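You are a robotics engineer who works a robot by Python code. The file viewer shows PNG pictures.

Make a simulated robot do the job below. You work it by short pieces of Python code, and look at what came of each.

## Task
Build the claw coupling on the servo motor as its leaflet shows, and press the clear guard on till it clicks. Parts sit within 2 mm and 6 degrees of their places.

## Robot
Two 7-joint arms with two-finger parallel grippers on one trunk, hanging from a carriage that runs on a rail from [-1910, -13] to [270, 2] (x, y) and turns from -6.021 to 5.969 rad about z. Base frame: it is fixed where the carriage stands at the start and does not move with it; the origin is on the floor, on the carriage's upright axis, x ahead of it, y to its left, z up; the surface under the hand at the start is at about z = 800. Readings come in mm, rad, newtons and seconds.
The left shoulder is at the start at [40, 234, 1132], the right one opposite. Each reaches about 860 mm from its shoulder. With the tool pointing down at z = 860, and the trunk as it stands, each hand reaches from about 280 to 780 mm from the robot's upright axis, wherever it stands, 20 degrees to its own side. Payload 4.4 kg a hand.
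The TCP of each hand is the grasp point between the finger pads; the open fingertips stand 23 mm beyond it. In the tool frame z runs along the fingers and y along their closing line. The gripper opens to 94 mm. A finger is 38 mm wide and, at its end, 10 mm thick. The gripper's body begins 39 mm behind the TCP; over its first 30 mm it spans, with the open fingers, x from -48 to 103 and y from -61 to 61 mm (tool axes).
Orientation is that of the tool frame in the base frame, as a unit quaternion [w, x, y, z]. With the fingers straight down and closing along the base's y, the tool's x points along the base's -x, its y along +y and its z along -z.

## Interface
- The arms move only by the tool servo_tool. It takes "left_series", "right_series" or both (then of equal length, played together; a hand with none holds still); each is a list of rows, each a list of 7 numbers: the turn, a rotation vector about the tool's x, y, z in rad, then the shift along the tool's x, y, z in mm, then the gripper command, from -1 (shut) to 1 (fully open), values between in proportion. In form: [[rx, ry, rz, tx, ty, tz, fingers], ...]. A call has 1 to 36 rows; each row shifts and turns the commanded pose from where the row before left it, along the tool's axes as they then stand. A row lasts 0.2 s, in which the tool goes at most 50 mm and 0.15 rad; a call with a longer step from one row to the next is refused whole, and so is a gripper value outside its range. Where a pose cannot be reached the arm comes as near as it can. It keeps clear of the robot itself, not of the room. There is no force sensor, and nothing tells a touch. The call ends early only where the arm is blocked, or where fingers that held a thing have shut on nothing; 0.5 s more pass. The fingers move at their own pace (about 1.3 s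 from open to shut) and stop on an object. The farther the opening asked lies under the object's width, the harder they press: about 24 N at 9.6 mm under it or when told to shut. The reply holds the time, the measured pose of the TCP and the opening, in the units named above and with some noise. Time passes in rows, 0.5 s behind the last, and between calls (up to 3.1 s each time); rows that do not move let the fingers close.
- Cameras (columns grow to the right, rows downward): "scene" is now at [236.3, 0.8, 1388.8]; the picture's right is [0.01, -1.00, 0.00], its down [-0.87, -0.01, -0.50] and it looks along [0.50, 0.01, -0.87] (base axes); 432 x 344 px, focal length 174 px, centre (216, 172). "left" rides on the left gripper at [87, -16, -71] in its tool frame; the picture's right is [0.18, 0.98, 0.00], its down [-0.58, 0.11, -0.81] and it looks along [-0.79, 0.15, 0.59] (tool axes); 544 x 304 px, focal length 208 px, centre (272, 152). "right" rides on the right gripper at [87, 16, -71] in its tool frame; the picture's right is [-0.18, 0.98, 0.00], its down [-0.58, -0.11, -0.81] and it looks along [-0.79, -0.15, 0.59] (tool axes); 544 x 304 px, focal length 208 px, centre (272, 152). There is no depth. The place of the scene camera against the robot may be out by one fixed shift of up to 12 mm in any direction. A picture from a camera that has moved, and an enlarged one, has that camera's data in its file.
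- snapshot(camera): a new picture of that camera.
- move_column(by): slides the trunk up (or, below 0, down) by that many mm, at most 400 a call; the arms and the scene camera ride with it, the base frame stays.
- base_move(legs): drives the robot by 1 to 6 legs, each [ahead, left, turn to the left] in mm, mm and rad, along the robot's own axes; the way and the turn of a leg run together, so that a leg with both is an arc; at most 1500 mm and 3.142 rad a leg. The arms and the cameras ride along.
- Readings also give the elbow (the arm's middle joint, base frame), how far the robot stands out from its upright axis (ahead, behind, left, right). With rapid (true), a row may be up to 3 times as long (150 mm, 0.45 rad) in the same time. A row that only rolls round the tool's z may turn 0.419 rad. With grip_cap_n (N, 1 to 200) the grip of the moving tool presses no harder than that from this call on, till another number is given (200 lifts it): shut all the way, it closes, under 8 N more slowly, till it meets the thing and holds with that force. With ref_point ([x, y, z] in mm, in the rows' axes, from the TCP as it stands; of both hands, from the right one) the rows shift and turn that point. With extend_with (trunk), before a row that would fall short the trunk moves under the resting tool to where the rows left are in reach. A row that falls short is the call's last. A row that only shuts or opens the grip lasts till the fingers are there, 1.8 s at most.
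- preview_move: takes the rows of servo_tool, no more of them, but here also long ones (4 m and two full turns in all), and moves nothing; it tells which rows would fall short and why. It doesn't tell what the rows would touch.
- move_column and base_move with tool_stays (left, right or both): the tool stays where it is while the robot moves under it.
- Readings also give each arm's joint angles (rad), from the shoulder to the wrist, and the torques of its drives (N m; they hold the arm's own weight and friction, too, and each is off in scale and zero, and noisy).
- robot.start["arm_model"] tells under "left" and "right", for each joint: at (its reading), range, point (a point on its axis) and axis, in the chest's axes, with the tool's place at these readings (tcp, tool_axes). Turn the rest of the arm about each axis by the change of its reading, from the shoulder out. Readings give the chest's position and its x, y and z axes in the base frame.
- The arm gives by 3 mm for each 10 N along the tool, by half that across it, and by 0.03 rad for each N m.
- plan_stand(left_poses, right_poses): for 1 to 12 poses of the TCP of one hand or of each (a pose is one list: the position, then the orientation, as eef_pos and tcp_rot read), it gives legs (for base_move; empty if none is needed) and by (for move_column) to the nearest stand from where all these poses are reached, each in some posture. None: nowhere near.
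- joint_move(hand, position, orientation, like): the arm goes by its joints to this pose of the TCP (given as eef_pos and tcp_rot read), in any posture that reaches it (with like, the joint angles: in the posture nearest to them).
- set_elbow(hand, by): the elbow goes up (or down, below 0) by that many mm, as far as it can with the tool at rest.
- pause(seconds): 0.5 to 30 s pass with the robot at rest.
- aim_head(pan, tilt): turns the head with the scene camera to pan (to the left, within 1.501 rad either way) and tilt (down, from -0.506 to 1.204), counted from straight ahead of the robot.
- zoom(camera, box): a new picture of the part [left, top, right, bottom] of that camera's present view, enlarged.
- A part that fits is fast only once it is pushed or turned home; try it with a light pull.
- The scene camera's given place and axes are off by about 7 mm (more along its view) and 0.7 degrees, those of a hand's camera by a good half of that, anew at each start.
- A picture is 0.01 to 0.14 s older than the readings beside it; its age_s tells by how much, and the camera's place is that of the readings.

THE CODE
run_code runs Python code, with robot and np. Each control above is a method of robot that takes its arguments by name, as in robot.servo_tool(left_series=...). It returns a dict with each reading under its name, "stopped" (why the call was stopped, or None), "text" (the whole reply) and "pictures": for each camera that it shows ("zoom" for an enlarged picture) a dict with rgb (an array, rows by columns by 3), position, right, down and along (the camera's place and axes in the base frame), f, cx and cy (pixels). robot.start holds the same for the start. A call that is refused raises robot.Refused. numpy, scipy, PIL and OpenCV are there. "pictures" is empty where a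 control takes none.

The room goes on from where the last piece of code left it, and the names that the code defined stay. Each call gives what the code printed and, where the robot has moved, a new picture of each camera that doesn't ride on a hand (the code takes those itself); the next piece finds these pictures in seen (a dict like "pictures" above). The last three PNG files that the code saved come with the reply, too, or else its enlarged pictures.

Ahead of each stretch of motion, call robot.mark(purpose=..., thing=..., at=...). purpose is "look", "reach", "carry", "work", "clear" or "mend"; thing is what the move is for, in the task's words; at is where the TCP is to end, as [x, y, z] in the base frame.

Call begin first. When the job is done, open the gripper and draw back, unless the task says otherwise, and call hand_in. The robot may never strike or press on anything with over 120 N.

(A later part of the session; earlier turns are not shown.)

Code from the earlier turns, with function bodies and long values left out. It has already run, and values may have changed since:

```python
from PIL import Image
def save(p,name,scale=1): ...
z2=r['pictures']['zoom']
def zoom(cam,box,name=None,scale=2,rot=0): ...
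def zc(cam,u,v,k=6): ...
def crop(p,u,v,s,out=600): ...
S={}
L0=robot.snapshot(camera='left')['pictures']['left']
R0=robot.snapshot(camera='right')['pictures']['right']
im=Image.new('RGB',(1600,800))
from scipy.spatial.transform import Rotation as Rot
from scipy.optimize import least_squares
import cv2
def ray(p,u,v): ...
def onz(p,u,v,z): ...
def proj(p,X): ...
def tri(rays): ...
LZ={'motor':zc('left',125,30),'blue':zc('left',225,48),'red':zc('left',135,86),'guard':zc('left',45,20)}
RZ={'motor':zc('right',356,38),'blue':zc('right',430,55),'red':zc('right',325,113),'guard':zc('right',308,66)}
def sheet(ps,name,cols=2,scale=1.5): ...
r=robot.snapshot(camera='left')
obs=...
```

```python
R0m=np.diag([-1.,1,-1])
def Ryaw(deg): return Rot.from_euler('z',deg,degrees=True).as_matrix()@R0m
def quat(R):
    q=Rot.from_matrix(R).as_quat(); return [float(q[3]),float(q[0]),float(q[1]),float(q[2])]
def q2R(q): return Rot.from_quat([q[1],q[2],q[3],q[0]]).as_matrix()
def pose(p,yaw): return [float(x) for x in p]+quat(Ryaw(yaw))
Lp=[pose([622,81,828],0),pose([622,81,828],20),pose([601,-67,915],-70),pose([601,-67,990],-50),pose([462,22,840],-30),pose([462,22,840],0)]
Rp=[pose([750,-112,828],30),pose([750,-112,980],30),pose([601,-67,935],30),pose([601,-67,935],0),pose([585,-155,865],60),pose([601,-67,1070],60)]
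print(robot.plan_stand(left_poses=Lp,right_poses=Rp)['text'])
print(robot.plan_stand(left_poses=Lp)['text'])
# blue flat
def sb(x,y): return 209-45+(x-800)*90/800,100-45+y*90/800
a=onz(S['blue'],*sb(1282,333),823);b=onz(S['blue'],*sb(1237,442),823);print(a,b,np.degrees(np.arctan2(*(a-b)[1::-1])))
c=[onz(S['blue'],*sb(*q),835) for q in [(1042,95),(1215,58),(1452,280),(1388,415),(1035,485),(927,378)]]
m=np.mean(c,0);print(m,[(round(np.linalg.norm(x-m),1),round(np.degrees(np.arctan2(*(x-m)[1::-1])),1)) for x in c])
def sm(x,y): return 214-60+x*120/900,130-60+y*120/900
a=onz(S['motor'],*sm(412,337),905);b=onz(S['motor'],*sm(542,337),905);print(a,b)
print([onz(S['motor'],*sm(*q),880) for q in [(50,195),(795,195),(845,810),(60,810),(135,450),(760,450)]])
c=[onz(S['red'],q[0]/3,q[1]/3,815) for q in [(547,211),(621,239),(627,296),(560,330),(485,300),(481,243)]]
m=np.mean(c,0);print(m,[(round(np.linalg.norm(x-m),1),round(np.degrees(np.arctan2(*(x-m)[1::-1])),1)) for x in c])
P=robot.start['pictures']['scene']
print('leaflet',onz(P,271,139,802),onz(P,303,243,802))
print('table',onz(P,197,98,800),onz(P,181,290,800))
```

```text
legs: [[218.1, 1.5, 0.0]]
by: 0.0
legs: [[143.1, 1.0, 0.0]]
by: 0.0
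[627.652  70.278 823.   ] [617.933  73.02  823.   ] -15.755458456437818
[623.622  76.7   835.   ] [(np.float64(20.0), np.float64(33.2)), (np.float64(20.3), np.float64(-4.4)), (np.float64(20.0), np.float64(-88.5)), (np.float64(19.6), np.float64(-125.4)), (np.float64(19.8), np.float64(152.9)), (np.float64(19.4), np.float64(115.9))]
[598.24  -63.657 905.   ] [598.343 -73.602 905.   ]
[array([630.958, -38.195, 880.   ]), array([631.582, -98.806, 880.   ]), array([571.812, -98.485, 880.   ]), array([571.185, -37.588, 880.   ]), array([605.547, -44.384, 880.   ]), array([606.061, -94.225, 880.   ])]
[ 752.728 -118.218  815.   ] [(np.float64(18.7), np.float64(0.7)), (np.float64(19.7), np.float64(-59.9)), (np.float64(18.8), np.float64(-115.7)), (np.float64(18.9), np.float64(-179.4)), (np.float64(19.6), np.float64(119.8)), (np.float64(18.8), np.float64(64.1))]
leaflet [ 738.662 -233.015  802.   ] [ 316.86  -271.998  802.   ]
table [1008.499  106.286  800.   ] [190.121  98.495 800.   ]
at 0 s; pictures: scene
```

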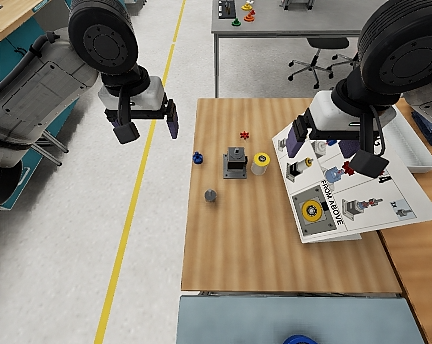

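```python
AM=robot.start['arm_model']
def fk(h,q):
    m=AM[h]; R=np.eye(3); t=np.zeros(3); pts=[]
    for i in range(7):
        a=np.array(m['axis'][i]); a/=np.linalg.norm(a); p=np.array(m['point'][i])
        pts.append(R@p+t)
        Ri=Rot.from_rotvec(a*(q[i]-m['at'][i])).as_matrix(); ti=p-Ri@p
        t=R@ti+t; R=R@Ri
    return R@np.array(m['tcp'])+t, R@np.array(m['tool_axes']).T, pts
def ik(h,p,R,chest,q0=None):
    m=AM[h]; rg=np.array(m['range']); q0=np.clip(np.array(m['at']) if q0 is None else q0,rg[:,0]+.01,rg[:,1]-.01)
    def f(q):
        pp,RR,_=fk(h,q); return np.r_[pp+chest-p,200*Rot.from_matrix(RR.T@R).as_rotvec(),0.3*(q-q0)]
    s=least_squares(f,q0,bounds=(rg[:,0],rg[:,1])); return s.x,np.linalg.norm(s.fun[:6]),fk(h,s.x)[2][3]+chest
for bx in (0,100,150):
    print('bx',bx)
    for h,PP in (('left',Lp),('right',Rp)):
        for pz in PP:
            q,e,el=ik(h,np.array(pz[:3]),q2R(pz[3:]),np.array([bx,0,1132.9]))
            print(h,pz[:3],np.round(q,2),round(e,1),np.round(el))
# leaflet top edge
print(onz(P,432,218,950),onz(P,432,218,1000),onz(P,432,218,1050))
```

```text
bx 0
left [622.0, 81.0, 828.0] [ 1.24  0.28 -1.41  1.17  1.25 -1.51  0.87] 0.0 [ 390.  310. 1019.]
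left [622.0, 81.0, 828.0] [ 1.23  0.28 -1.38  1.17  1.23 -1.53  1.21] 0.0 [ 389.  309. 1015.]
left [601.0, -67.0, 915.0] [ 1.41 -0.01 -1.44  1.04  1.36 -1.6  -0.18] 0.0 [ 410.  198. 1075.]
left [601.0, -67.0, 990.0] [ 1.5  -0.02 -1.37  1.05  1.41 -1.71  0.18] 0.0 [ 413.  198. 1112.]
left [462.0, 22.0, 840.0] [ 1.19  0.36 -1.47  1.78  1.21 -1.61  0.87] 0.0 [ 377.  338. 1001.]
left [462.0, 22.0, 840.0] [ 1.15  0.36 -1.42  1.78  1.18 -1.65  1.38] 0.0 [372. 336. 989.]
right [750.0, -112.0, 828.0] [ 1.35 -0.09 -1.4   0.18  1.34 -1.32 -0.26] 25.0 [ 403. -172. 1058.]
right [750.0, -112.0, 980.0] [ 1.57 -0.09 -1.43  0.18  1.43 -1.55 -0.26] 13.8 [ 410. -171. 1138.]
right [601.0, -67.0, 935.0] [ 1.41  0.32 -1.4   1.35  1.39 -1.65  0.48] 0.0 [ 401. -325. 1078.]
right [601.0, -67.0, 935.0] [ 1.39  0.32 -1.38  1.35  1.38 -1.66  1.  ] 0.0 [ 400. -324. 1074.]
right [585.0, -155.0, 865.0] [ 1.31  0.53 -1.46  1.48  1.35 -1.53 -0.11] 0.0 [ 367. -398. 1048.]
right [601.0, -67.0, 1070.0] [ 1.59  0.3  -1.31  1.31  1.52 -1.84 -0.04] 0.0 [ 406. -316. 1148.]
bx 100
left [622.0, 81.0, 828.0] [ 1.16  0.44 -1.4   1.64  1.2  -1.58  1.16] 0.0 [465. 368. 998.]
left [622.0, 81.0, 828.0] [ 1.14  0.44 -1.37  1.64  1.18 -1.61  1.5 ] 0.0 [462. 366. 991.]
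left [601.0, -67.0, 915.0] [ 1.36  0.11 -1.45  1.51  1.35 -1.65  0.15] 0.0 [ 508.  246. 1058.]
left [601.0, -67.0, 990.0] [ 1.44  0.1  -1.35  1.52  1.43 -1.77  0.52] 0.0 [ 513.  242. 1092.]
left [462.0, 22.0, 840.0] [ 1.13  0.39 -1.51  2.09  1.16 -1.68  1.14] 0.0 [464. 348. 980.]
left [462.0, 22.0, 840.0] [ 1.07  0.39 -1.45  2.09  1.13 -1.73  1.64] 0.0 [456. 347. 963.]
right [750.0, -112.0, 828.0] [ 1.29  0.29 -1.47  1.04  1.33 -1.45  0.23] 0.0 [ 495. -311. 1036.]
right [750.0, -112.0, 980.0] [ 1.49  0.32 -1.38  1.15  1.43 -1.69  0.28] 0.0 [ 504. -325. 1108.]
right [601.0, -67.0, 935.0] [ 1.35  0.45 -1.38  1.78  1.39 -1.7   0.77] 0.0 [ 483. -370. 1061.]
right [601.0, -67.0, 935.0] [ 1.33  0.45 -1.35  1.78  1.37 -1.72  1.29] 0.0 [ 482. -369. 1054.]
right [585.0, -155.0, 865.0] [ 1.25  0.68 -1.46  1.88  1.31 -1.56  0.14] 0.0 [ 436. -446. 1039.]
right [601.0, -67.0, 1070.0] [ 1.53  0.41 -1.23  1.74  1.59 -1.89  0.27] 0.0 [ 495. -358. 1128.]
bx 150
left [622.0, 81.0, 828.0] [ 1.12  0.5  -1.41  1.82  1.18 -1.61  1.28] 0.0 [502. 385. 988.]
left [622.0, 81.0, 828.0] [ 1.09  0.49 -1.36  1.82  1.16 -1.64  1.62] 0.0 [499. 384. 979.]
left [601.0, -67.0, 915.0] [ 1.34  0.14 -1.46  1.69  1.35 -1.67  0.3 ] 0.0 [ 556.  256. 1050.]
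left [601.0, -67.0, 990.0] [ 1.42  0.12 -1.34  1.7   1.45 -1.79  0.67] 0.0 [ 562.  250. 1084.]
left [462.0, 22.0, 840.0] [ 1.09  0.38 -1.54  2.22  1.12 -1.72  1.28] 0.0 [509. 344. 967.]
left [462.0, 22.0, 840.0] [ 1.02  0.37 -1.47  2.22  1.09 -1.79  1.77] 0.0 [498. 342. 947.]
right [750.0, -112.0, 828.0] [ 1.26  0.4  -1.47  1.33  1.3  -1.48  0.4 ] 0.0 [ 531. -352. 1028.]
right [750.0, -112.0, 980.0] [ 1.45  0.42 -1.35  1.42  1.44 -1.72  0.45] 0.0 [ 542. -360. 1098.]
right [601.0, -67.0, 935.0] [ 1.32  0.49 -1.37  1.95  1.39 -1.72  0.91] 0.0 [ 526. -382. 1053.]
right [601.0, -67.0, 935.0] [ 1.3   0.48 -1.35  1.95  1.38 -1.75  1.43] 0.0 [ 525. -381. 1046.]
right [585.0, -155.0, 865.0] [ 1.23  0.73 -1.47  2.06  1.28 -1.57  0.26] 0.0 [ 472. -462. 1035.]
right [601.0, -67.0, 1070.0] [ 1.5   0.44 -1.2   1.92  1.63 -1.91  0.43] 0.0 [ 541. -368. 1120.]
[ 358.868 -542.058  950.   ] [ 344.902 -480.201 1000.   ] [ 330.935 -418.344 1050.   ]
at 0 s; pictures: none, as the robot has not moved
```

```python
A=onz(P,271,139,802);B=onz(P,303,243,802); e=(A-B)/np.linalg.norm(A-B)
# top corner: on the ray, with side edge square to the bottom edge
o,d=ray(P,433,218); t=((B-o)@e)/(d@e); print('corner by squareness',o+t*d, np.linalg.norm(A-B))
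# digit 4 in scene and right camera
X,res=tri([ray(z2,316,170),ray(R0,132/2,124/2)]); print('digit4',X,res)
n=np.cross(e,X-B); n/=np.linalg.norm(n); t=((B-o)@n)/(d@n); print('corner by plane',o+t*d,n)
Lq=[([622,81,828],14),([601,-67,915],-60),([750,-112,828],-90),([750,-112,970],-90),([462,22,840],-65),([462,22,990],-65),([585,-155,870],60),([585,-155,1080],60),([601,-67,1080],30),([601,-67,1080],-60)]
for bx in (160,190):
    print('bx',bx)
    for pz,y in Lq:
        q,e_,el=ik('left',np.array(pz,float),Ryaw(y),np.array([bx,0,1132.9]))
        print(pz,y,np.round(q,2),round(e_,1),np.round(el))
    Rpark=Ryaw(80)@Rot.from_euler('y',-12,degrees=True).as_matrix(); print(Rpark)
    q,e_,el=ik('right',np.array([540,-410,1132.]),Rpark,np.array([bx,0,1132.9])); print(np.round(q,2),e_,el)
print(robot.plan_stand(left_poses=[pose(*a) for a in Lq])['text'])
p=zoom('scene',[285,175,355,243],'a.png',2.5,90)
p=zoom('scene',[300,130,370,186],'b.png',2.5,90)
p=zoom('right',[225,90,285,140],'c.png',2,-120)
```

```text
corner by squareness [ 330.293 -417.341 1052.371] 423.598935223647
digit4 [ 450.891 -439.121  978.656] [3.23, 3.23]
corner by plane [ 343.478 -475.998 1005.177] [ 0.065 -0.7   -0.711]
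bx 160
[622, 81, 828] 14 [ 1.09  0.5  -1.38  1.86  1.16 -1.64  1.54] 0.0 [507. 387. 980.]
[601, -67, 915] -60 [ 1.33  0.14 -1.45  1.72  1.34 -1.69  0.51] 0.0 [ 565.  257. 1046.]
[750, -112, 828] -90 [ 1.3  -0.16 -1.53  0.84  1.32 -1.45 -0.56] 0.0 [ 552.  144. 1037.]
[750, -112, 970] -90 [ 1.49 -0.12 -1.41  0.96  1.41 -1.66 -0.5 ] 0.0 [ 567.  158. 1108.]
[462, 22, 840] -65 [ 1.15  0.37 -1.62  2.25  1.14 -1.66  0.73] 0.0 [529. 342. 986.]
[462, 22, 990] -65 [ 1.35  0.31 -1.3   2.33  1.55 -1.86  0.85] 0.0 [ 558.  320. 1059.]
[585, -155, 870] 60 [ 1.13 -0.11 -1.36  1.5   1.1  -1.77  2.55] 0.0 [536. 164. 981.]
[585, -155, 1080] 60 [ 1.57 -0.13 -1.25  1.49  1.54 -1.89  2.66] 0.0 [ 567.  156. 1141.]
[601, -67, 1080] 30 [ 1.55  0.1  -1.23  1.69  1.59 -1.91  2.11] 0.0 [ 576.  241. 1134.]
[601, -67, 1080] -60 [ 1.54  0.09 -1.23  1.69  1.58 -1.91  0.54] 0.0 [ 576.  240. 1132.]
[[-0.17  -0.985  0.036]
 [-0.963  0.174  0.205]
 [-0.208  0.    -0.978]]
[ 1.46  1.4  -0.96  2.03  1.94 -1.87 -0.67] 0.0012545927711031003 [ 288.966 -599.331 1140.928]
bx 190
[622, 81, 828] 14 [ 1.06  0.52 -1.38  1.96  1.14 -1.66  1.62] 0.0 [530. 394. 973.]
[601, -67, 915] -60 [ 1.31  0.15 -1.46  1.82  1.34 -1.7   0.6 ] 0.0 [ 594.  258. 1041.]
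[750, -112, 828] -90 [ 1.29 -0.09 -1.55  1.03  1.31 -1.47 -0.44] 0.0 [ 586.  168. 1032.]
[750, -112, 970] -90 [ 1.47 -0.07 -1.41  1.13  1.41 -1.68 -0.38] 0.0 [ 600.  177. 1102.]
[462, 22, 840] -65 [ 1.14  0.35 -1.64  2.32  1.12 -1.69  0.82] 0.0 [558. 334. 978.]
[462, 22, 990] -65 [ 1.34  0.28 -1.31  2.4   1.57 -1.87  0.96] 0.0 [ 591.  307. 1058.]
[585, -155, 870] 60 [ 1.09 -0.1  -1.36  1.59  1.09 -1.81  2.63] 0.0 [561. 165. 969.]
[585, -155, 1080] 60 [ 1.57 -0.13 -1.26  1.58  1.57 -1.88  2.76] 0.0 [ 597.  156. 1142.]
[601, -67, 1080] 30 [ 1.55  0.1  -1.24  1.78  1.62 -1.9   2.21] 0.0 [ 606.  242. 1135.]
[601, -67, 1080] -60 [ 1.53  0.09 -1.22  1.78  1.61 -1.92  0.64] 0.0 [ 606.  240. 1129.]
[[-0.17  -0.985  0.036]
 [-0.963  0.174  0.205]
 [-0.208  0.    -0.978]]
[ 1.52  1.48 -1.01  2.11  1.99 -1.84 -0.66] 0.0013062696892990953 [ 289.43  -605.126 1146.435]
legs: [[230.3, 1.6, 0.0]]
by: -100.0
at 0 s; pictures: scene, a.png, b.png, c.png
```

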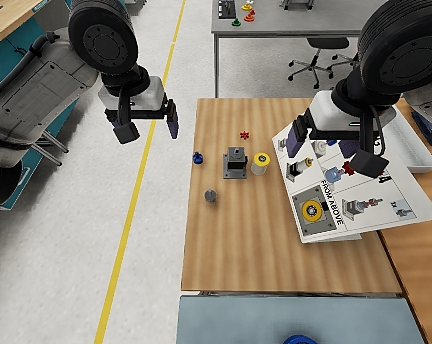

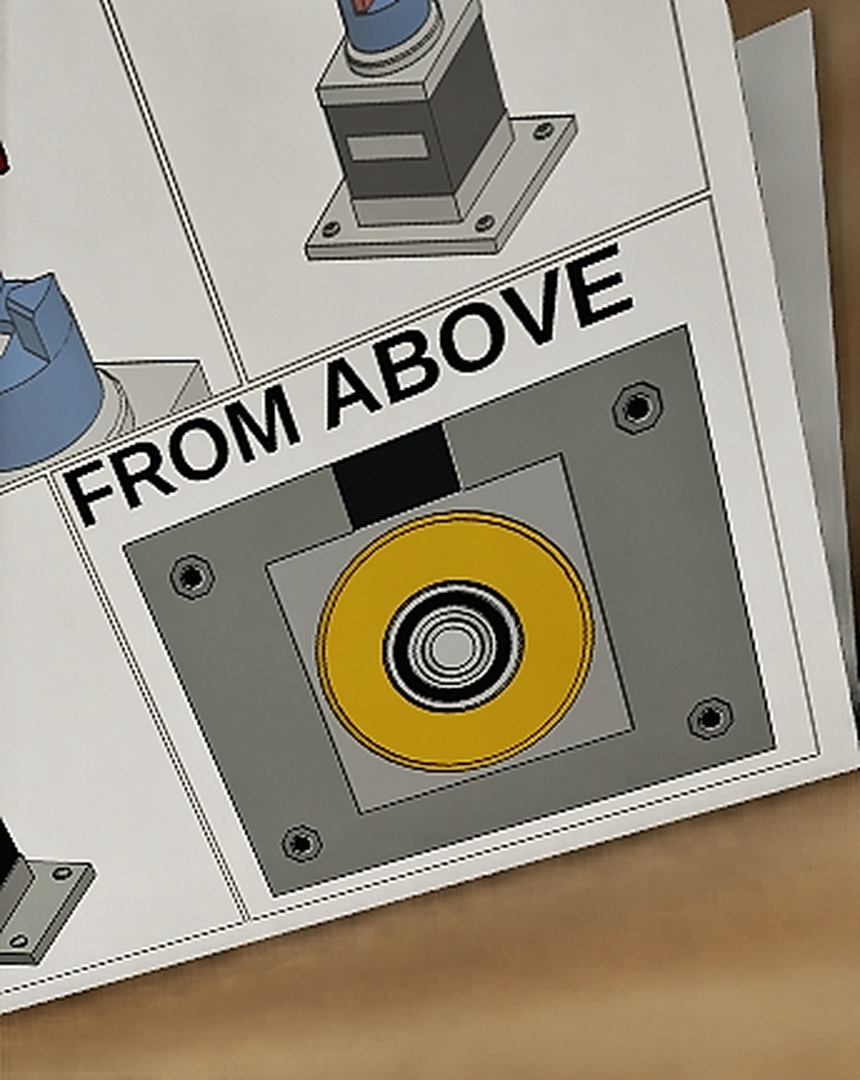

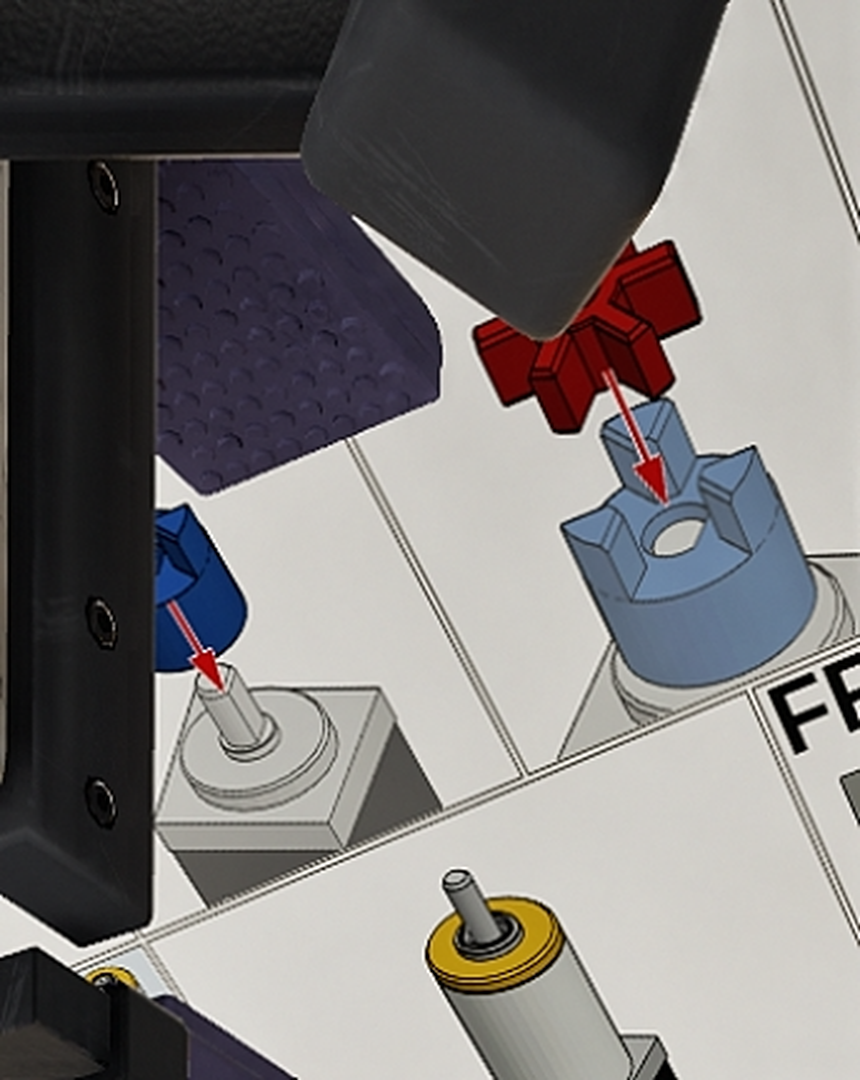

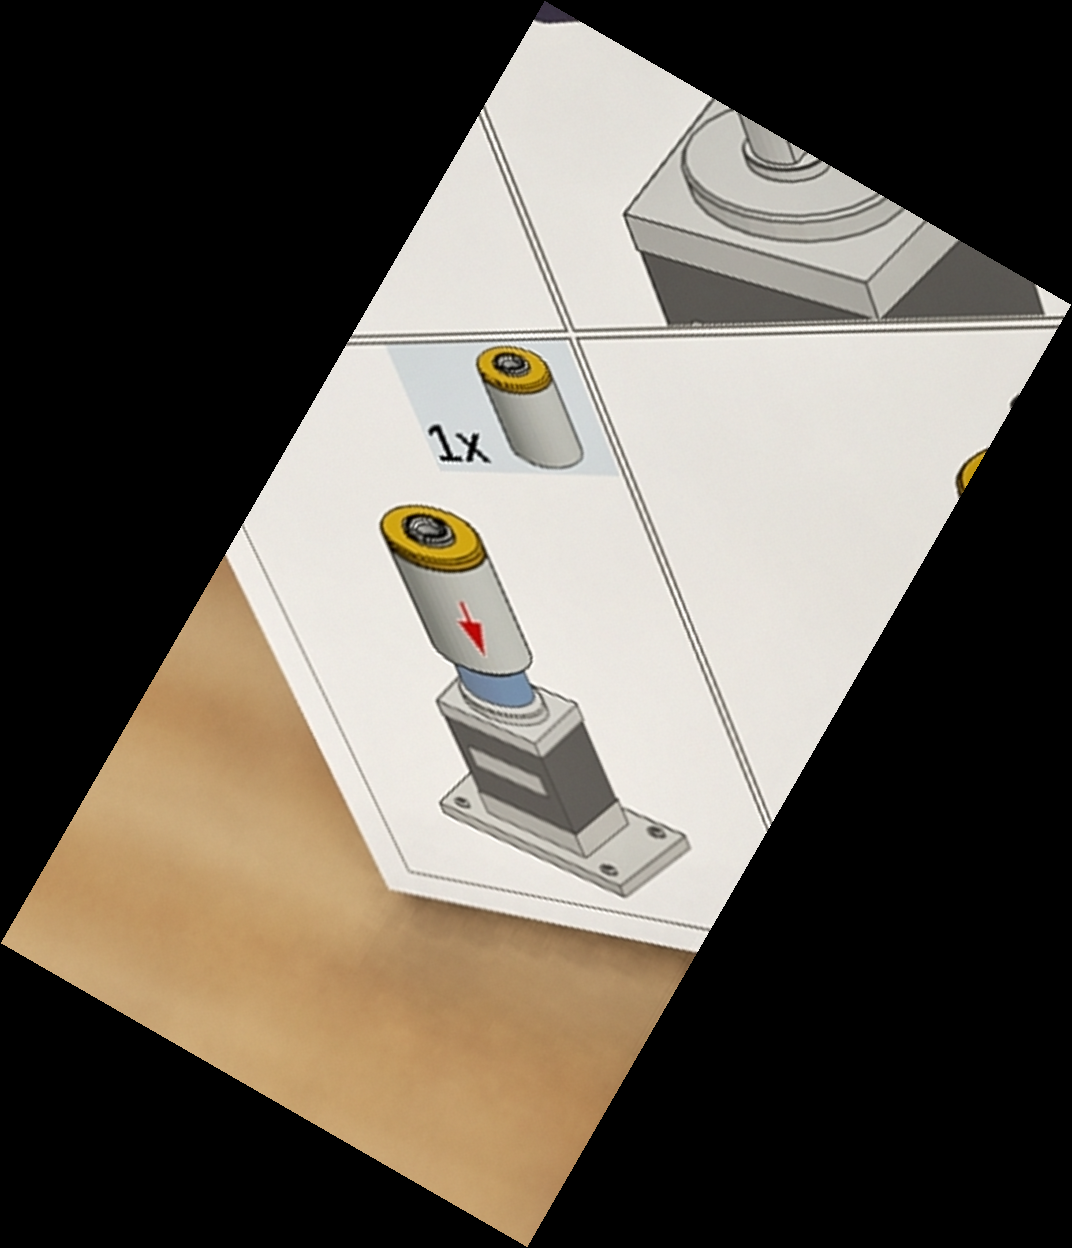

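```python
LOG=[]
def log(r,show=True):
    global last
    last=r; LOG.append({k:v for k,v in r.items() if k!='pictures'})
    if show: print(r['text'])
    return r
RZ['flange']=zc('right',356,68)
robot.mark(purpose='reach',thing='blue hub',at=[686,145,1119])
r=log(robot.base_move(legs=[[180,1.2,0]]))
print(list(r['pictures']))
L1=robot.snapshot(camera='left')['pictures']['left']; R1=robot.snapshot(camera='right')['pictures']['right']
for p in (L1,R1): print({a:b for a,b in p.items() if a!='rgb'})
sheet([L1,R1],'a.png',1,2)
```

```text
time: 2.1
left_eef_pos: [685.7, 146.0, 1119.8]
left_tcp_rot: [0.0, 0.001, 1.0, 0.0]
left_opening: 94.1
left_joint angles: [1.555, 0.559, -1.119, 1.754, 1.644, -2.011, 1.21]
left_joint torques: [14.5, 1.91, 10.36, -1.8, 0.11, -0.32, -0.06]
left_elbow: [552.6, 408.7, 1141.6]
right_eef_pos: [627.2, -194.2, 1132.2]
right_tcp_rot: [0.0, 0.0, 1.0, 0.0]
right_opening: 93.8
right_joint angles: [1.585, 0.737, -1.096, 1.969, 1.78, -2.011, 1.279]
right_joint torques: [17.13, 2.63, 6.8, 1.02, -0.15, 0.21, -0.25]
right_elbow: [514.8, -463.8, 1150.2]
trunk travel left (down, up): [-269.0, 501.0]
robot x, y, heading: [179.6, -1.1, -0.0]
stands out: [555.0, 94.0, 488.0, 543.0]
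chest position: [179.9, 2.4, 1131.5]
chest axes: [[1.0, -0.0022, -0.0002], [0.0022, 1.0, 0.0001], [0.0002, -0.0001, 1.0]]
head pan, tilt: [0.01, 1.052]
[]
{'position': array([ 598.9,  131. , 1189.3]), 'right': array([-0.182,  0.983,  0.001]), 'down': array([0.582, 0.107, 0.806]), 'along': array([ 0.792,  0.147, -0.592]), 'f': 207.6, 'cx': 272.0, 'cy': 152.0, 'age_s': 0.019}
{'position': array([ 542.9, -177.6, 1204.9]), 'right': array([0.186, 0.983, 0.001]), 'down': array([ 0.58 , -0.11 ,  0.807]), 'along': array([ 0.793, -0.15 , -0.591]), 'f': 207.6, 'cx': 272.0, 'cy': 152.0, 'age_s': 0.037}
at 2 s; pictures: scene, a.png
```

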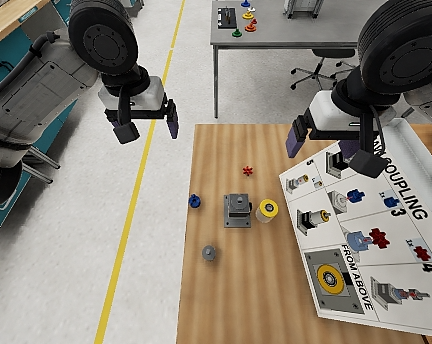

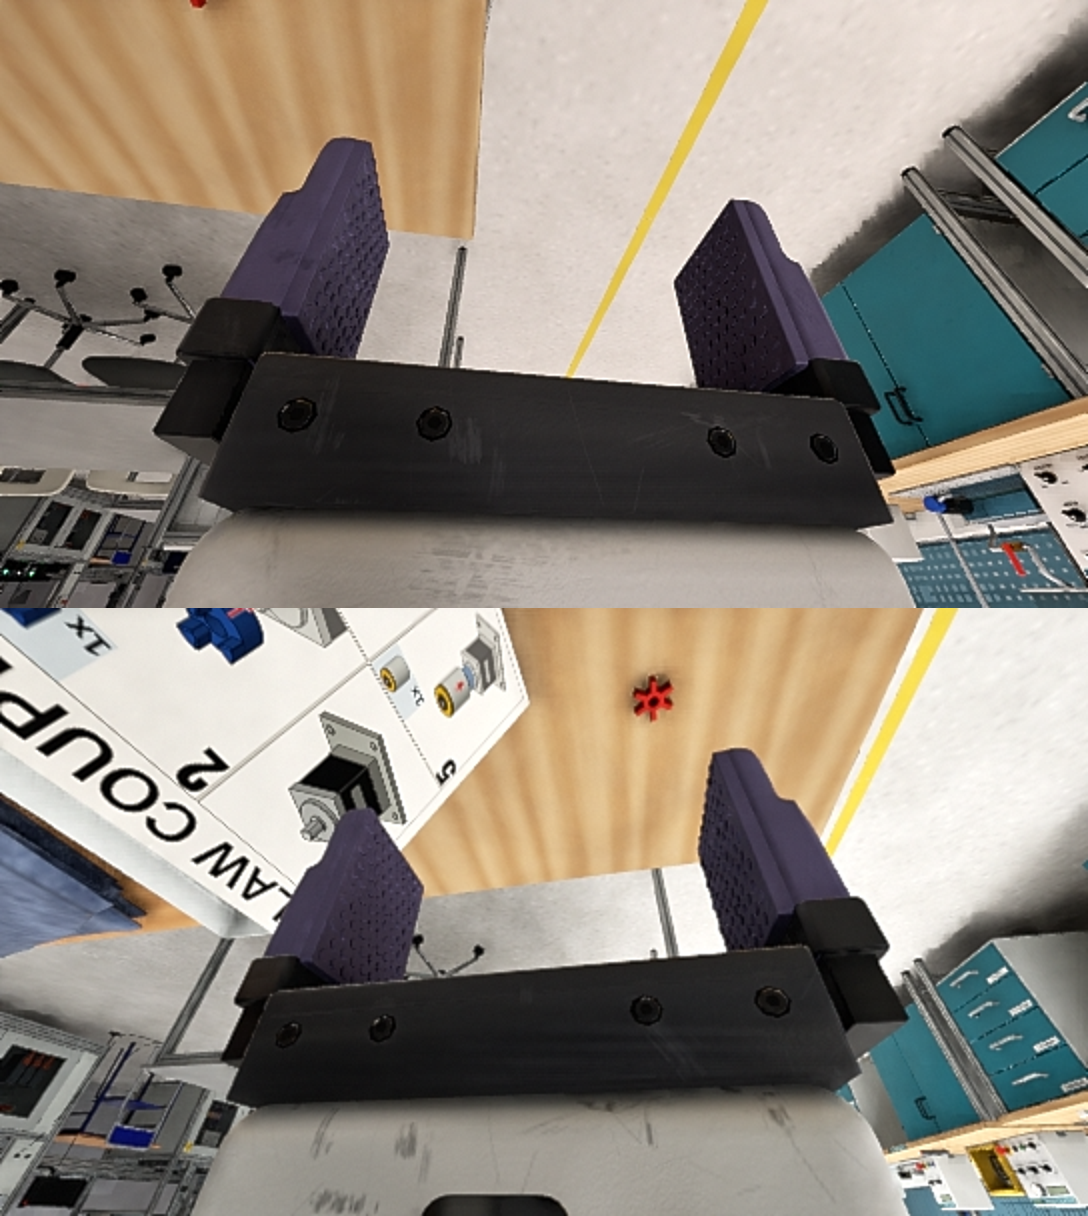

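```python
S1={'motor':zc('scene',246,210),'blue':zc('scene',205,203),'grey':zc('scene',209,253),'red':zc('scene',249,176)}
RZ1={'red':zc('right',326,45)}
print({a:b for a,b in S1['motor'].items() if a!='rgb'})
sheet(list(S1.values()),'a.png',2,2)
p=zoom('scene',[275,120,432,260],'b.png',2.5,90)
save(RZ1['red'],'c.png',2.5)
print(last['left_joint angles'],last['left_eef_pos'],last['left_tcp_rot'])
```

```text
{'position': array([ 416. ,    1.9, 1388.7]), 'right': array([ 0.008, -1.   , -0.   ]), 'down': array([-0.869, -0.007, -0.495]), 'along': array([ 0.495,  0.004, -0.869]), 'f': 1044.3, 'cx': 36.2, 'cy': -55.7, 'age_s': 0.033}
[1.555, 0.559, -1.119, 1.754, 1.644, -2.011, 1.21] [685.7, 146.0, 1119.8] [0.0, 0.001, 1.0, 0.0]
at 2 s; pictures: a.png, b.png, c.png
```

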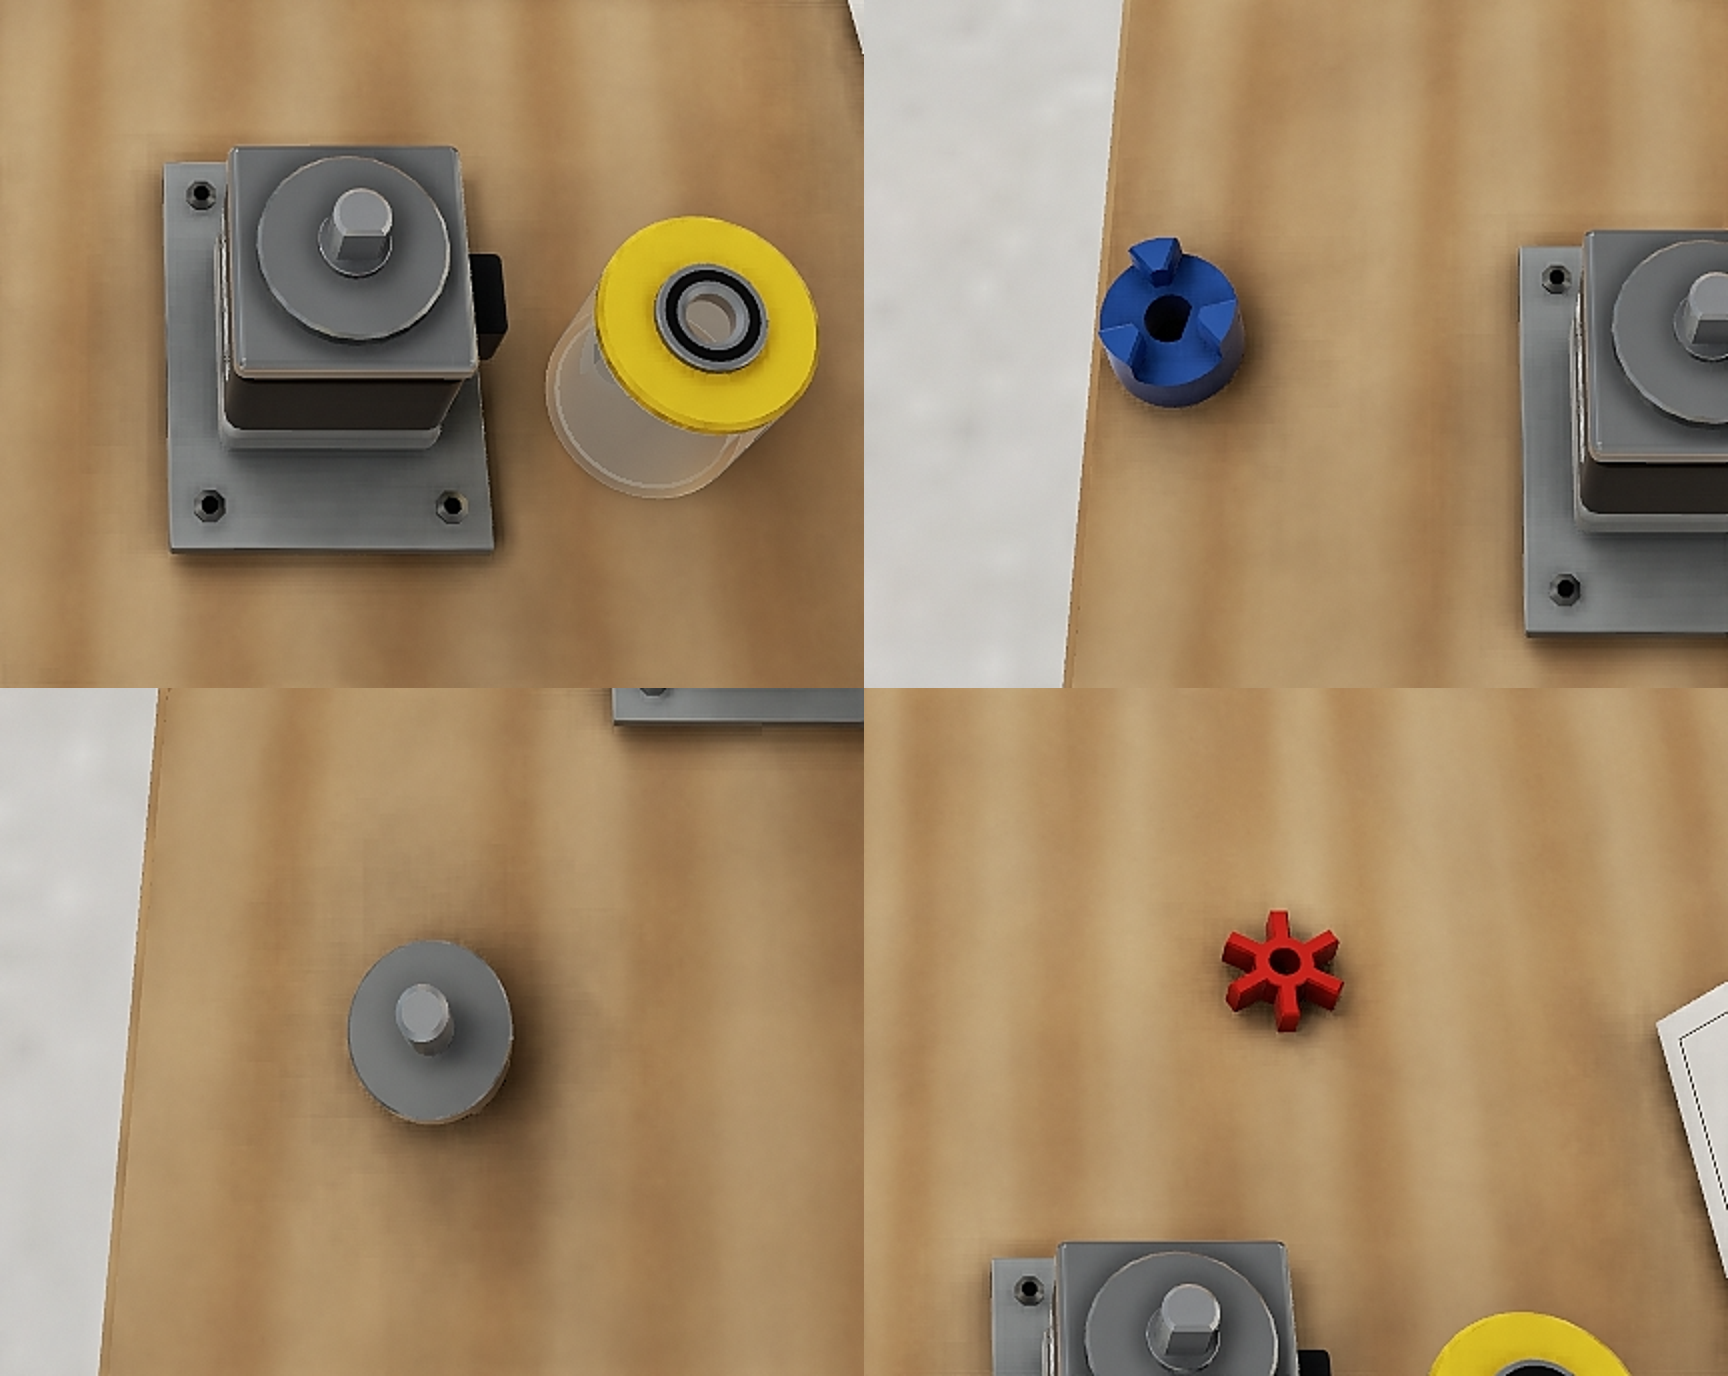

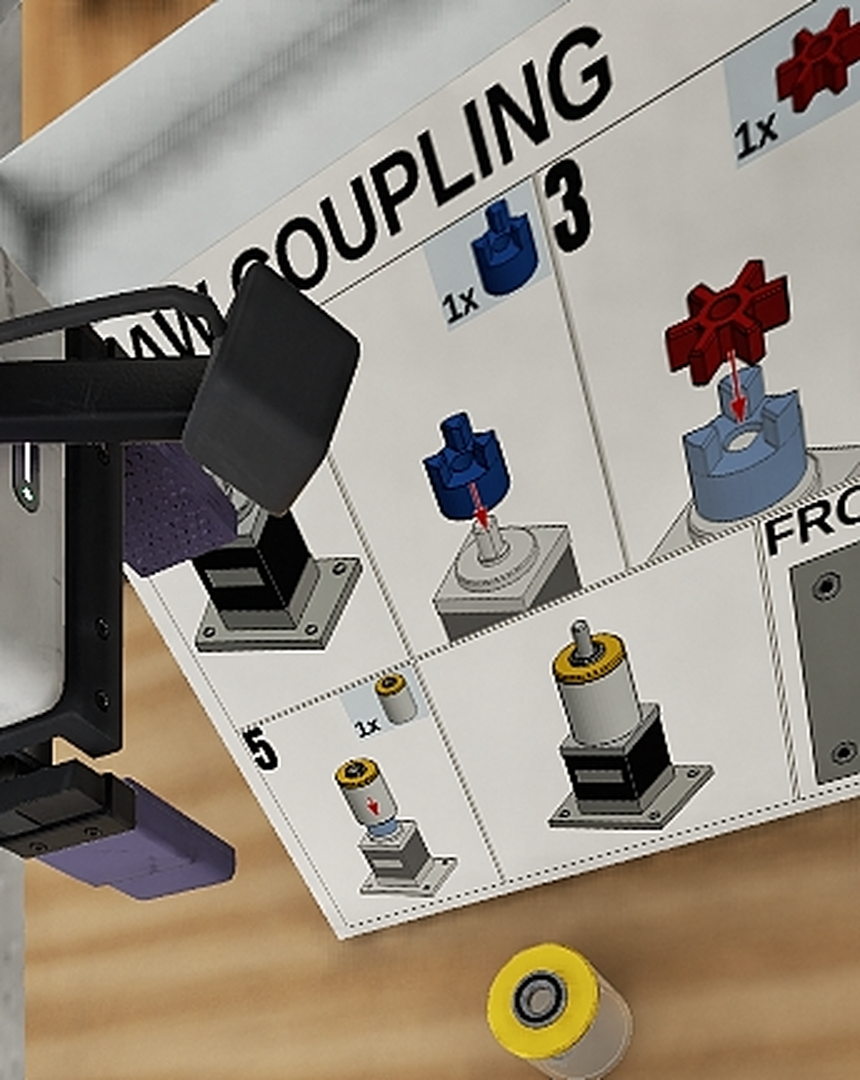

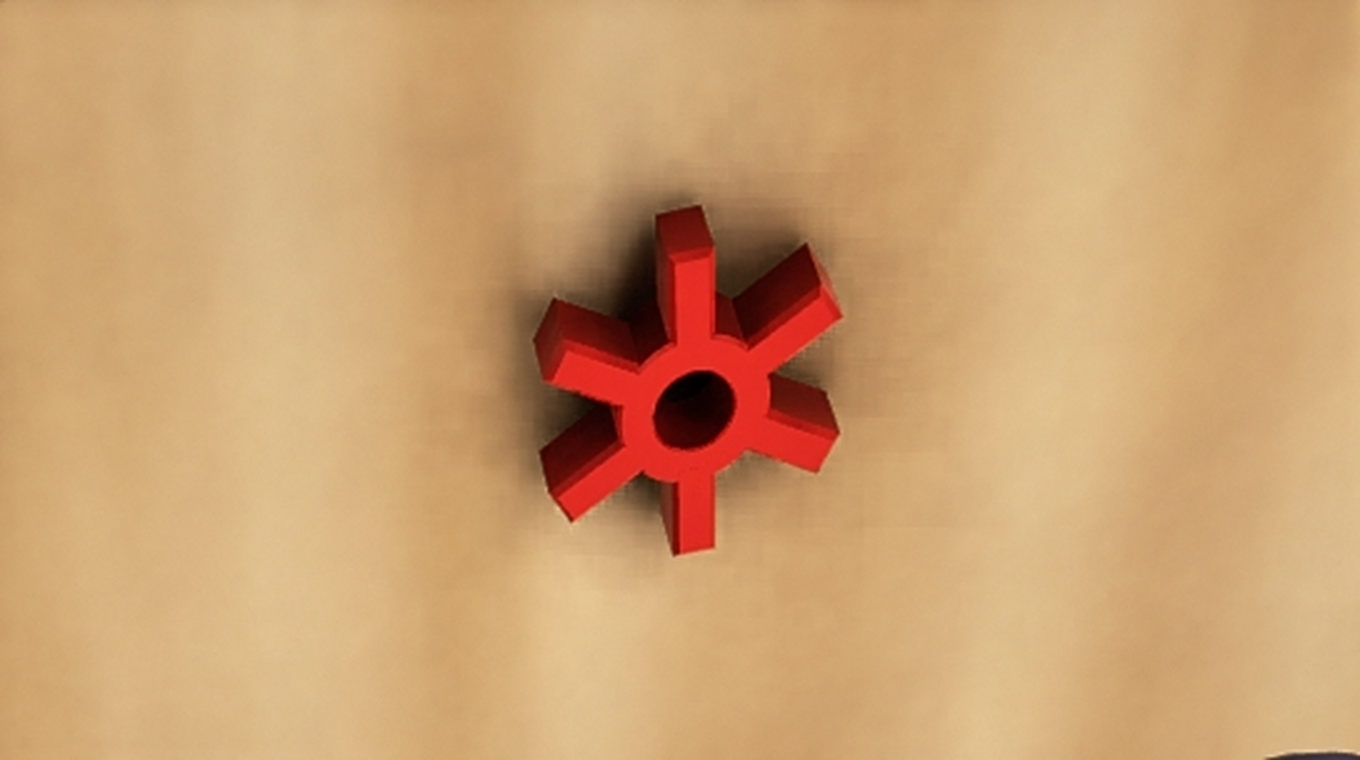

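```python
from scipy.spatial.transform import Slerp
CMD={'left':[np.array([685.7,145.8,1119.3]),Ryaw(0)],'right':[np.array([628.8,-193.6,1132.8]),Ryaw(0)]}
GR={'left':1.0,'right':1.0}
def gcmd(mm): return float(np.clip(mm/47.0-1,-1,1))
def path(h,wps,R1=None,n=None,step=30,astep=0.12,blend=30,rot_span=(0,1),grip=None,grip_span=(0,1)):
    p0,Ra=CMD[h]; R1=Ra if R1 is None else R1
    W=[p0]+[np.array(w,float) for w in wps]; pts=[W[0]]
    for i in range(1,len(W)-1):
        a,b,c=W[i-1:i+2]; la,lc=np.linalg.norm(a-b),np.linalg.norm(c-b)
        A=b+(a-b)/la*min(blend,la*(1 if i==1 else .5)); C=b+(c-b)/lc*min(blend,lc*(1 if i==len(W)-2 else .5))
        for t in np.linspace(0,1,15): pts.append((1-t)**2*A+2*t*(1-t)*b+t*t*C)
    pts.append(W[-1]); pts=np.array(pts); s=np.r_[0,np.cumsum(np.linalg.norm(np.diff(pts,axis=0),axis=1)+1e-9)]
    rv=Rot.from_matrix(Ra.T@R1).as_rotvec(); ang=np.linalg.norm(rv)
    if n is None: n=int(max(2,np.ceil(1.35*s[-1]/step),np.ceil(1.35*ang/astep/(rot_span[1]-rot_span[0]))))
    w=np.sin(np.pi*(np.arange(n)+.5)/n)**0.5; u=np.cumsum(w)/w.sum()
    rows=[];pp,RR=p0,Ra; g0=GR[h]; g1=g0 if grip is None else grip
    for ui in u:
        p=np.array([np.interp(ui*s[-1],s,pts[:,k]) for k in range(3)])
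        R=Ra@Rot.from_rotvec(rv*np.clip((ui-rot_span[0])/(rot_span[1]-rot_span[0]),0,1)).as_matrix()
        g=g0 if ui<grip_span[0] else g1
        rows.append([float(x) for x in np.r_[Rot.from_matrix(RR.T@R).as_rotvec(),RR.T@(p-pp),g]]); pp,RR=p,R
    return rows,[pp,RR]
def go(**kw):
    r=robot.servo_tool(**{h+'_series':kw[h][0] for h in ('left','right') if h in kw},**kw.get('opt',{}))
    for h in ('left','right'):
        if h in kw: CMD[h]=kw[h][1]; GR[h]=kw[h][0][-1][6]
    log(r,False); LOG[-1]['cmd']={h:[CMD[h][0].copy(),CMD[h][1].copy()] for h in CMD}
    print('t',r['time'],'stopped',r['stopped'],'trunk',r.get('trunk travel left (down, up)'),'chest',r.get('chest position'))
    for h in ('left','right'):
        if h in kw:
            pf,Rf,_=fk(h,r[h+'_joint angles'])
            print(h,'cmd',CMD[h][0],'read',r[h+'_eef_pos'],'fk',pf+[180,1.2,1132.3],'rot err',Rot.from_matrix(q2R(r[h+'_tcp_rot'])@CMD[h][1].T).as_rotvec(),'fk rot',Rot.from_matrix(Rf@CMD[h][1].T).as_rotvec(),'open',r[h+'_opening'])
            print('  q',r[h+'_joint angles'],'tau',r[h+'_joint torques'],'elbow',r[h+'_elbow'])
    return r
Rpark=Ryaw(84)@Rot.from_euler('y',-12,degrees=True).as_matrix()
pl=path('left',[[622,81,960],[622,81,892]],Ryaw(14),n=15,blend=80)
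pr=path('right',[[615,-330,1132],[545,-415,1132]],Rpark,n=15,blend=100)
print(robot.preview_move(left_series=pl[0],right_series=pr[0])['text'])
print(np.array(pr[0]))
```

```text
every row is in reach
[[ -0.004  -0.005  -0.041   0.684  -6.757   0.04    1.   ]
 [ -0.007  -0.008  -0.071   1.651 -11.559   0.011   1.   ]
 [ -0.009  -0.01   -0.09    3.132 -14.518  -0.116   1.   ]
 [ -0.011  -0.012  -0.104   5.367 -16.318  -0.344   1.   ]
 [ -0.012  -0.013  -0.114   8.608 -16.8    -0.686   1.   ]
 [ -0.013  -0.014  -0.121  12.018 -16.039  -1.112   1.   ]
 [ -0.013  -0.015  -0.126  15.241 -14.018  -1.588   1.   ]
 [ -0.013  -0.015  -0.127  17.792 -10.964  -2.057   1.   ]
 [ -0.013  -0.015  -0.126  19.318  -7.216  -2.457   1.   ]
 [ -0.013  -0.014  -0.121  19.609  -3.304  -2.73    1.   ]
 [ -0.012  -0.013  -0.114  18.672   0.308  -2.835   1.   ]
 [ -0.011  -0.012  -0.104  16.65    3.219  -2.747   1.   ]
 [ -0.009  -0.01   -0.09   13.792   4.923  -2.465   1.   ]
 [ -0.007  -0.008  -0.071  10.283   5.164  -1.98    1.   ]
 [ -0.004  -0.005  -0.041   5.696   3.51   -1.167   1.   ]]
at 2 s; pictures: scene
```

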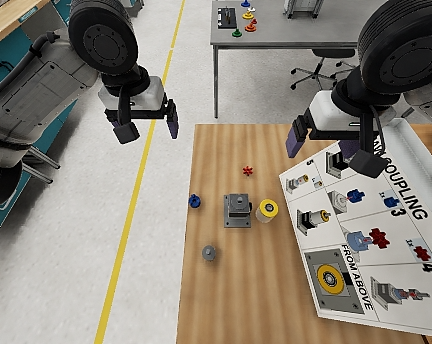

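```python
pl=path('left',[[622,81,960],[622,81,892]],Ryaw(14),n=15,blend=80,grip=gcmd(66))
robot.mark(purpose='reach',thing='blue hub',at=[622,81,834])
r=go(left=pl,right=pr)
print(r['text'],list(r['pictures']))
def snap(c): return robot.snapshot(camera=c)['pictures'][c]
L2=snap('left');R2=snap('right')
for p in (L2,R2): print({a:b for a,b in p.items() if a!='rgb'})
sheet([L2,R2],'a.png',1,2)
```

```text
t 5.6 stopped None trunk [-269.0, 501.0] chest [180.4, 2.3, 1131.4]
left cmd [622.  81. 892.] read [619.3, 81.2, 892.9] fk [619.536  82.012 891.453] rot err [ 0.002  0.002 -0.002] fk rot [ 0.003  0.001 -0.001] open 65.8
  q [1.382, 0.539, -1.578, 1.99, 1.381, -1.545, 1.698] tau [13.66, 2.42, 11.16, -0.13, 0.17, -0.31, -0.06] elbow [551.6, 401.6, 1068.1]
right cmd [ 545. -415. 1132.] read [543.6, -414.9, 1131.9] fk [ 545.116 -412.722 1132.528] rot err [-0.002  0.002  0.001] fk rot [-0.001  0.     0.004] open 93.8
  q [1.62, 1.452, -1.129, 2.056, 1.977, -1.85, -0.756] tau [7.9, 2.63, 6.52, 0.79, -0.03, 0.42, -0.2] elbow [290.0, -601.8, 1152.8]
time: 5.6
left_eef_pos: [619.3, 81.2, 892.9]
left_tcp_rot: [-0.001, -0.121, 0.993, 0.001]
left_opening: 65.8
left_joint angles: [1.382, 0.539, -1.578, 1.99, 1.381, -1.545, 1.698]
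left_joint torques: [13.66, 2.42, 11.16, -0.13, 0.17, -0.31, -0.06]
left_elbow: [551.6, 401.6, 1068.1]
right_eef_pos: [543.6, -414.9, 1131.9]
right_tcp_rot: [0.076, -0.666, 0.739, 0.07]
right_opening: 93.8
right_joint angles: [1.62, 1.452, -1.129, 2.056, 1.977, -1.85, -0.756]
right_joint torques: [7.9, 2.63, 6.52, 0.79, -0.03, 0.42, -0.2]
right_elbow: [290.0, -601.8, 1152.8]
left joints allow a turn about the tool's z of: [4.712, -1.396]
right joints allow a turn about the tool's z of: [3.665, -2.269]
trunk travel left (down, up): [-269.0, 501.0]
robot x, y, heading: [179.8, -1.1, -0.0]
stands out: [490.0, 94.0, 462.0, 675.0]
chest position: [180.4, 2.3, 1131.4]
chest axes: [[1.0, -0.0022, 0.0], [0.0022, 1.0, 0.0], [0.0, 0.0, 1.0]]
head pan, tilt: [0.01, 1.052] []
{'position': array([540.6,  45.9, 961. ]), 'right': array([-0.416,  0.909,  0.002]), 'down': array([0.536, 0.244, 0.808]), 'along': array([ 0.735,  0.337, -0.589]), 'f': 207.6, 'cx': 272.0, 'cy': 152.0, 'age_s': 0.028}
{'position': array([ 519.4, -509. , 1185.4]), 'right': array([-0.959,  0.282,  0.039]), 'down': array([0.151, 0.388, 0.909]), 'along': array([ 0.241,  0.877, -0.415]), 'f': 207.6, 'cx': 272.0, 'cy': 152.0, 'age_s': 0.045}
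at 6 s; pictures: scene, a.png
```

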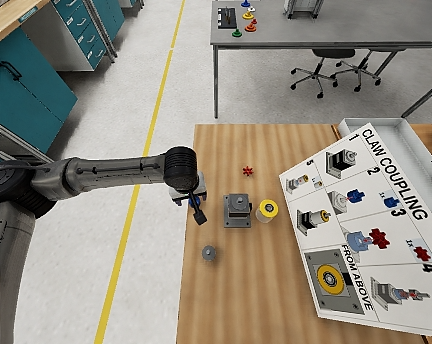

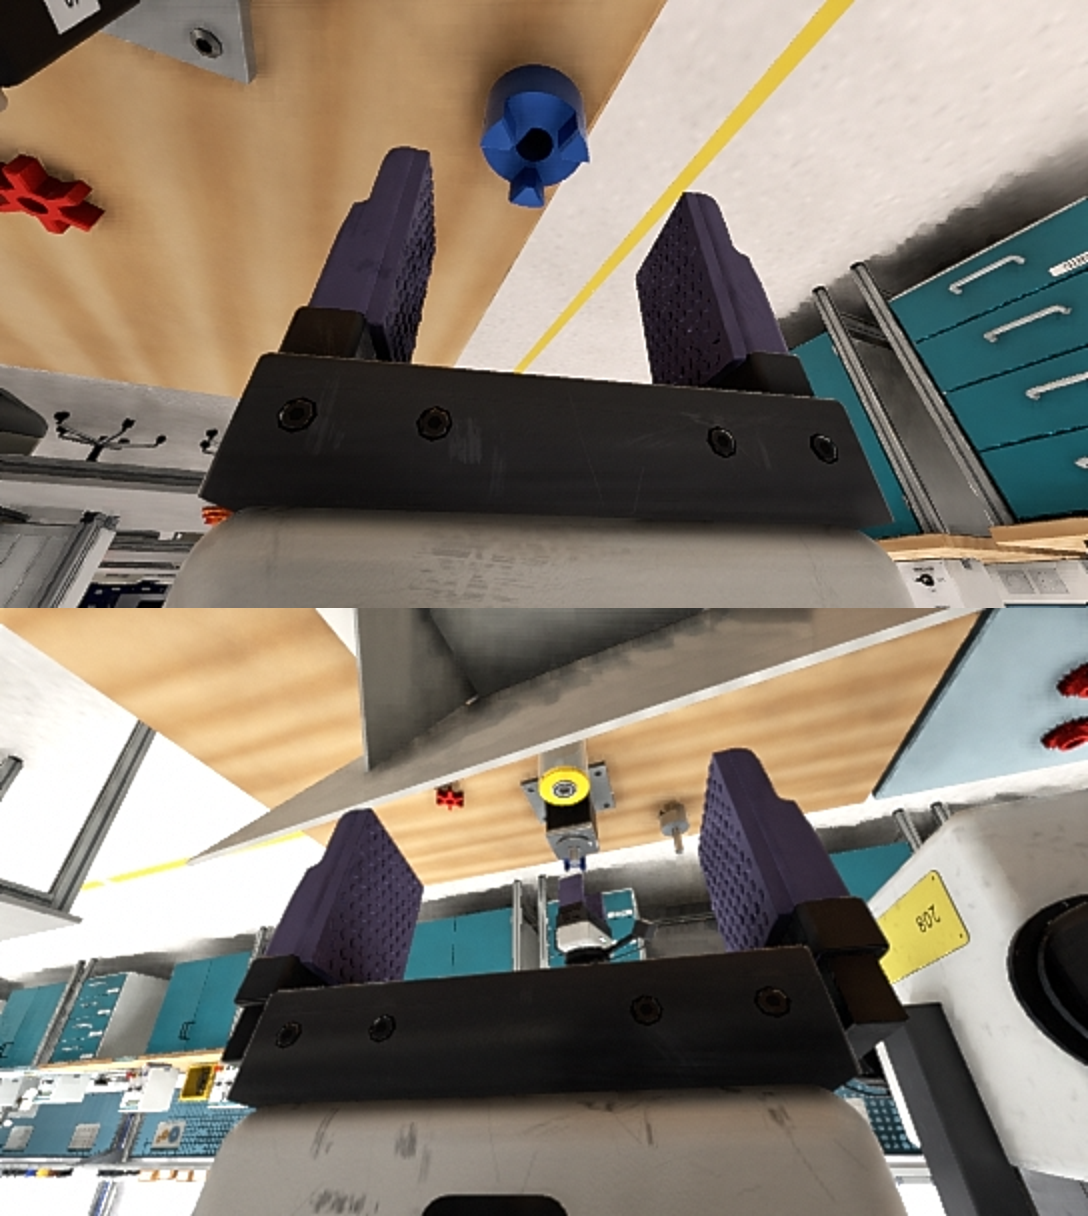

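```python
import time
CAMI={'scene':(432,344,174.05),'left':(544,304,207.6),'right':(544,304,207.6)}
def mosaic(cam,box,k=6):
    W,H,f0=CAMI[cam]; l,t,r_,b=box; l=max(l,0);t=max(t,0);r_=min(r_,W);b=min(b,H); w,h=W/k,H/k
    nx=int(np.ceil(max(r_-l-2,1)/(w-2))); ny=int(np.ceil(max(b-t-2,1)/(h-2)))
    OW,OH=int((r_-l)*k),int((b-t)*k); out=np.zeros((OH,OW,3),np.float32); wt=np.zeros((OH,OW),np.float32)
    f=f0*k; cx=(W/2-l)*k; cy=(H/2-t)*k
    for y in (np.linspace(t,b-h,ny) if ny>1 else [(t+b-h)/2]):
        for x in (np.linspace(l,r_-w,nx) if nx>1 else [(l+r_-w)/2]):
            x=float(np.clip(x,0,W-w));y=float(np.clip(y,0,H-h))
            p=robot.zoom(camera=cam,box=[x,y,x+w,y+h])['pictures']['zoom']; s=f/p['f']
            M=np.array([[s,0,cx-s*p['cx']+.5*s-.5],[0,s,cy-s*p['cy']+.5*s-.5]])
            hh,ww=p['rgb'].shape[:2]
            m=np.minimum.outer(np.minimum(np.arange(hh)+.1,hh-np.arange(hh)-.9),np.minimum(np.arange(ww)+.1,ww-np.arange(ww)-.9)).clip(0,12).astype(np.float32)
            mw=cv2.warpAffine(m,M,(OW,OH))
            out+=cv2.warpAffine(p['rgb'].astype(np.float32),M,(OW,OH),flags=cv2.INTER_CUBIC,borderMode=cv2.BORDER_REPLICATE)*mw[...,None]; wt+=mw
    q=dict(p); q.update(rgb=(out/np.maximum(wt,1e-6)[...,None]).clip(0,255).astype(np.uint8),f=f,cx=cx,cy=cy); return q
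t0=time.time()
LZ2={'blue':mosaic('left',[225,20,315,115]),'plate':mosaic('left',[50,0,140,50]),'red':mosaic('left',[0,70,90,120]),'fing':mosaic('left',[140,60,400,200],3)}
RZ2={'motor':mosaic('right',[245,62,335,190]),'grey':zc('right',336,110),'red':zc('right',225,95)}
print(time.time()-t0)
save(LZ2['blue'],'a.png',2); save(RZ2['motor'],'b.png',2); save(LZ2['fing'],'c.png',2)
```

```text
7.251008033752441
at 6 s; pictures: a.png, b.png, c.png
```

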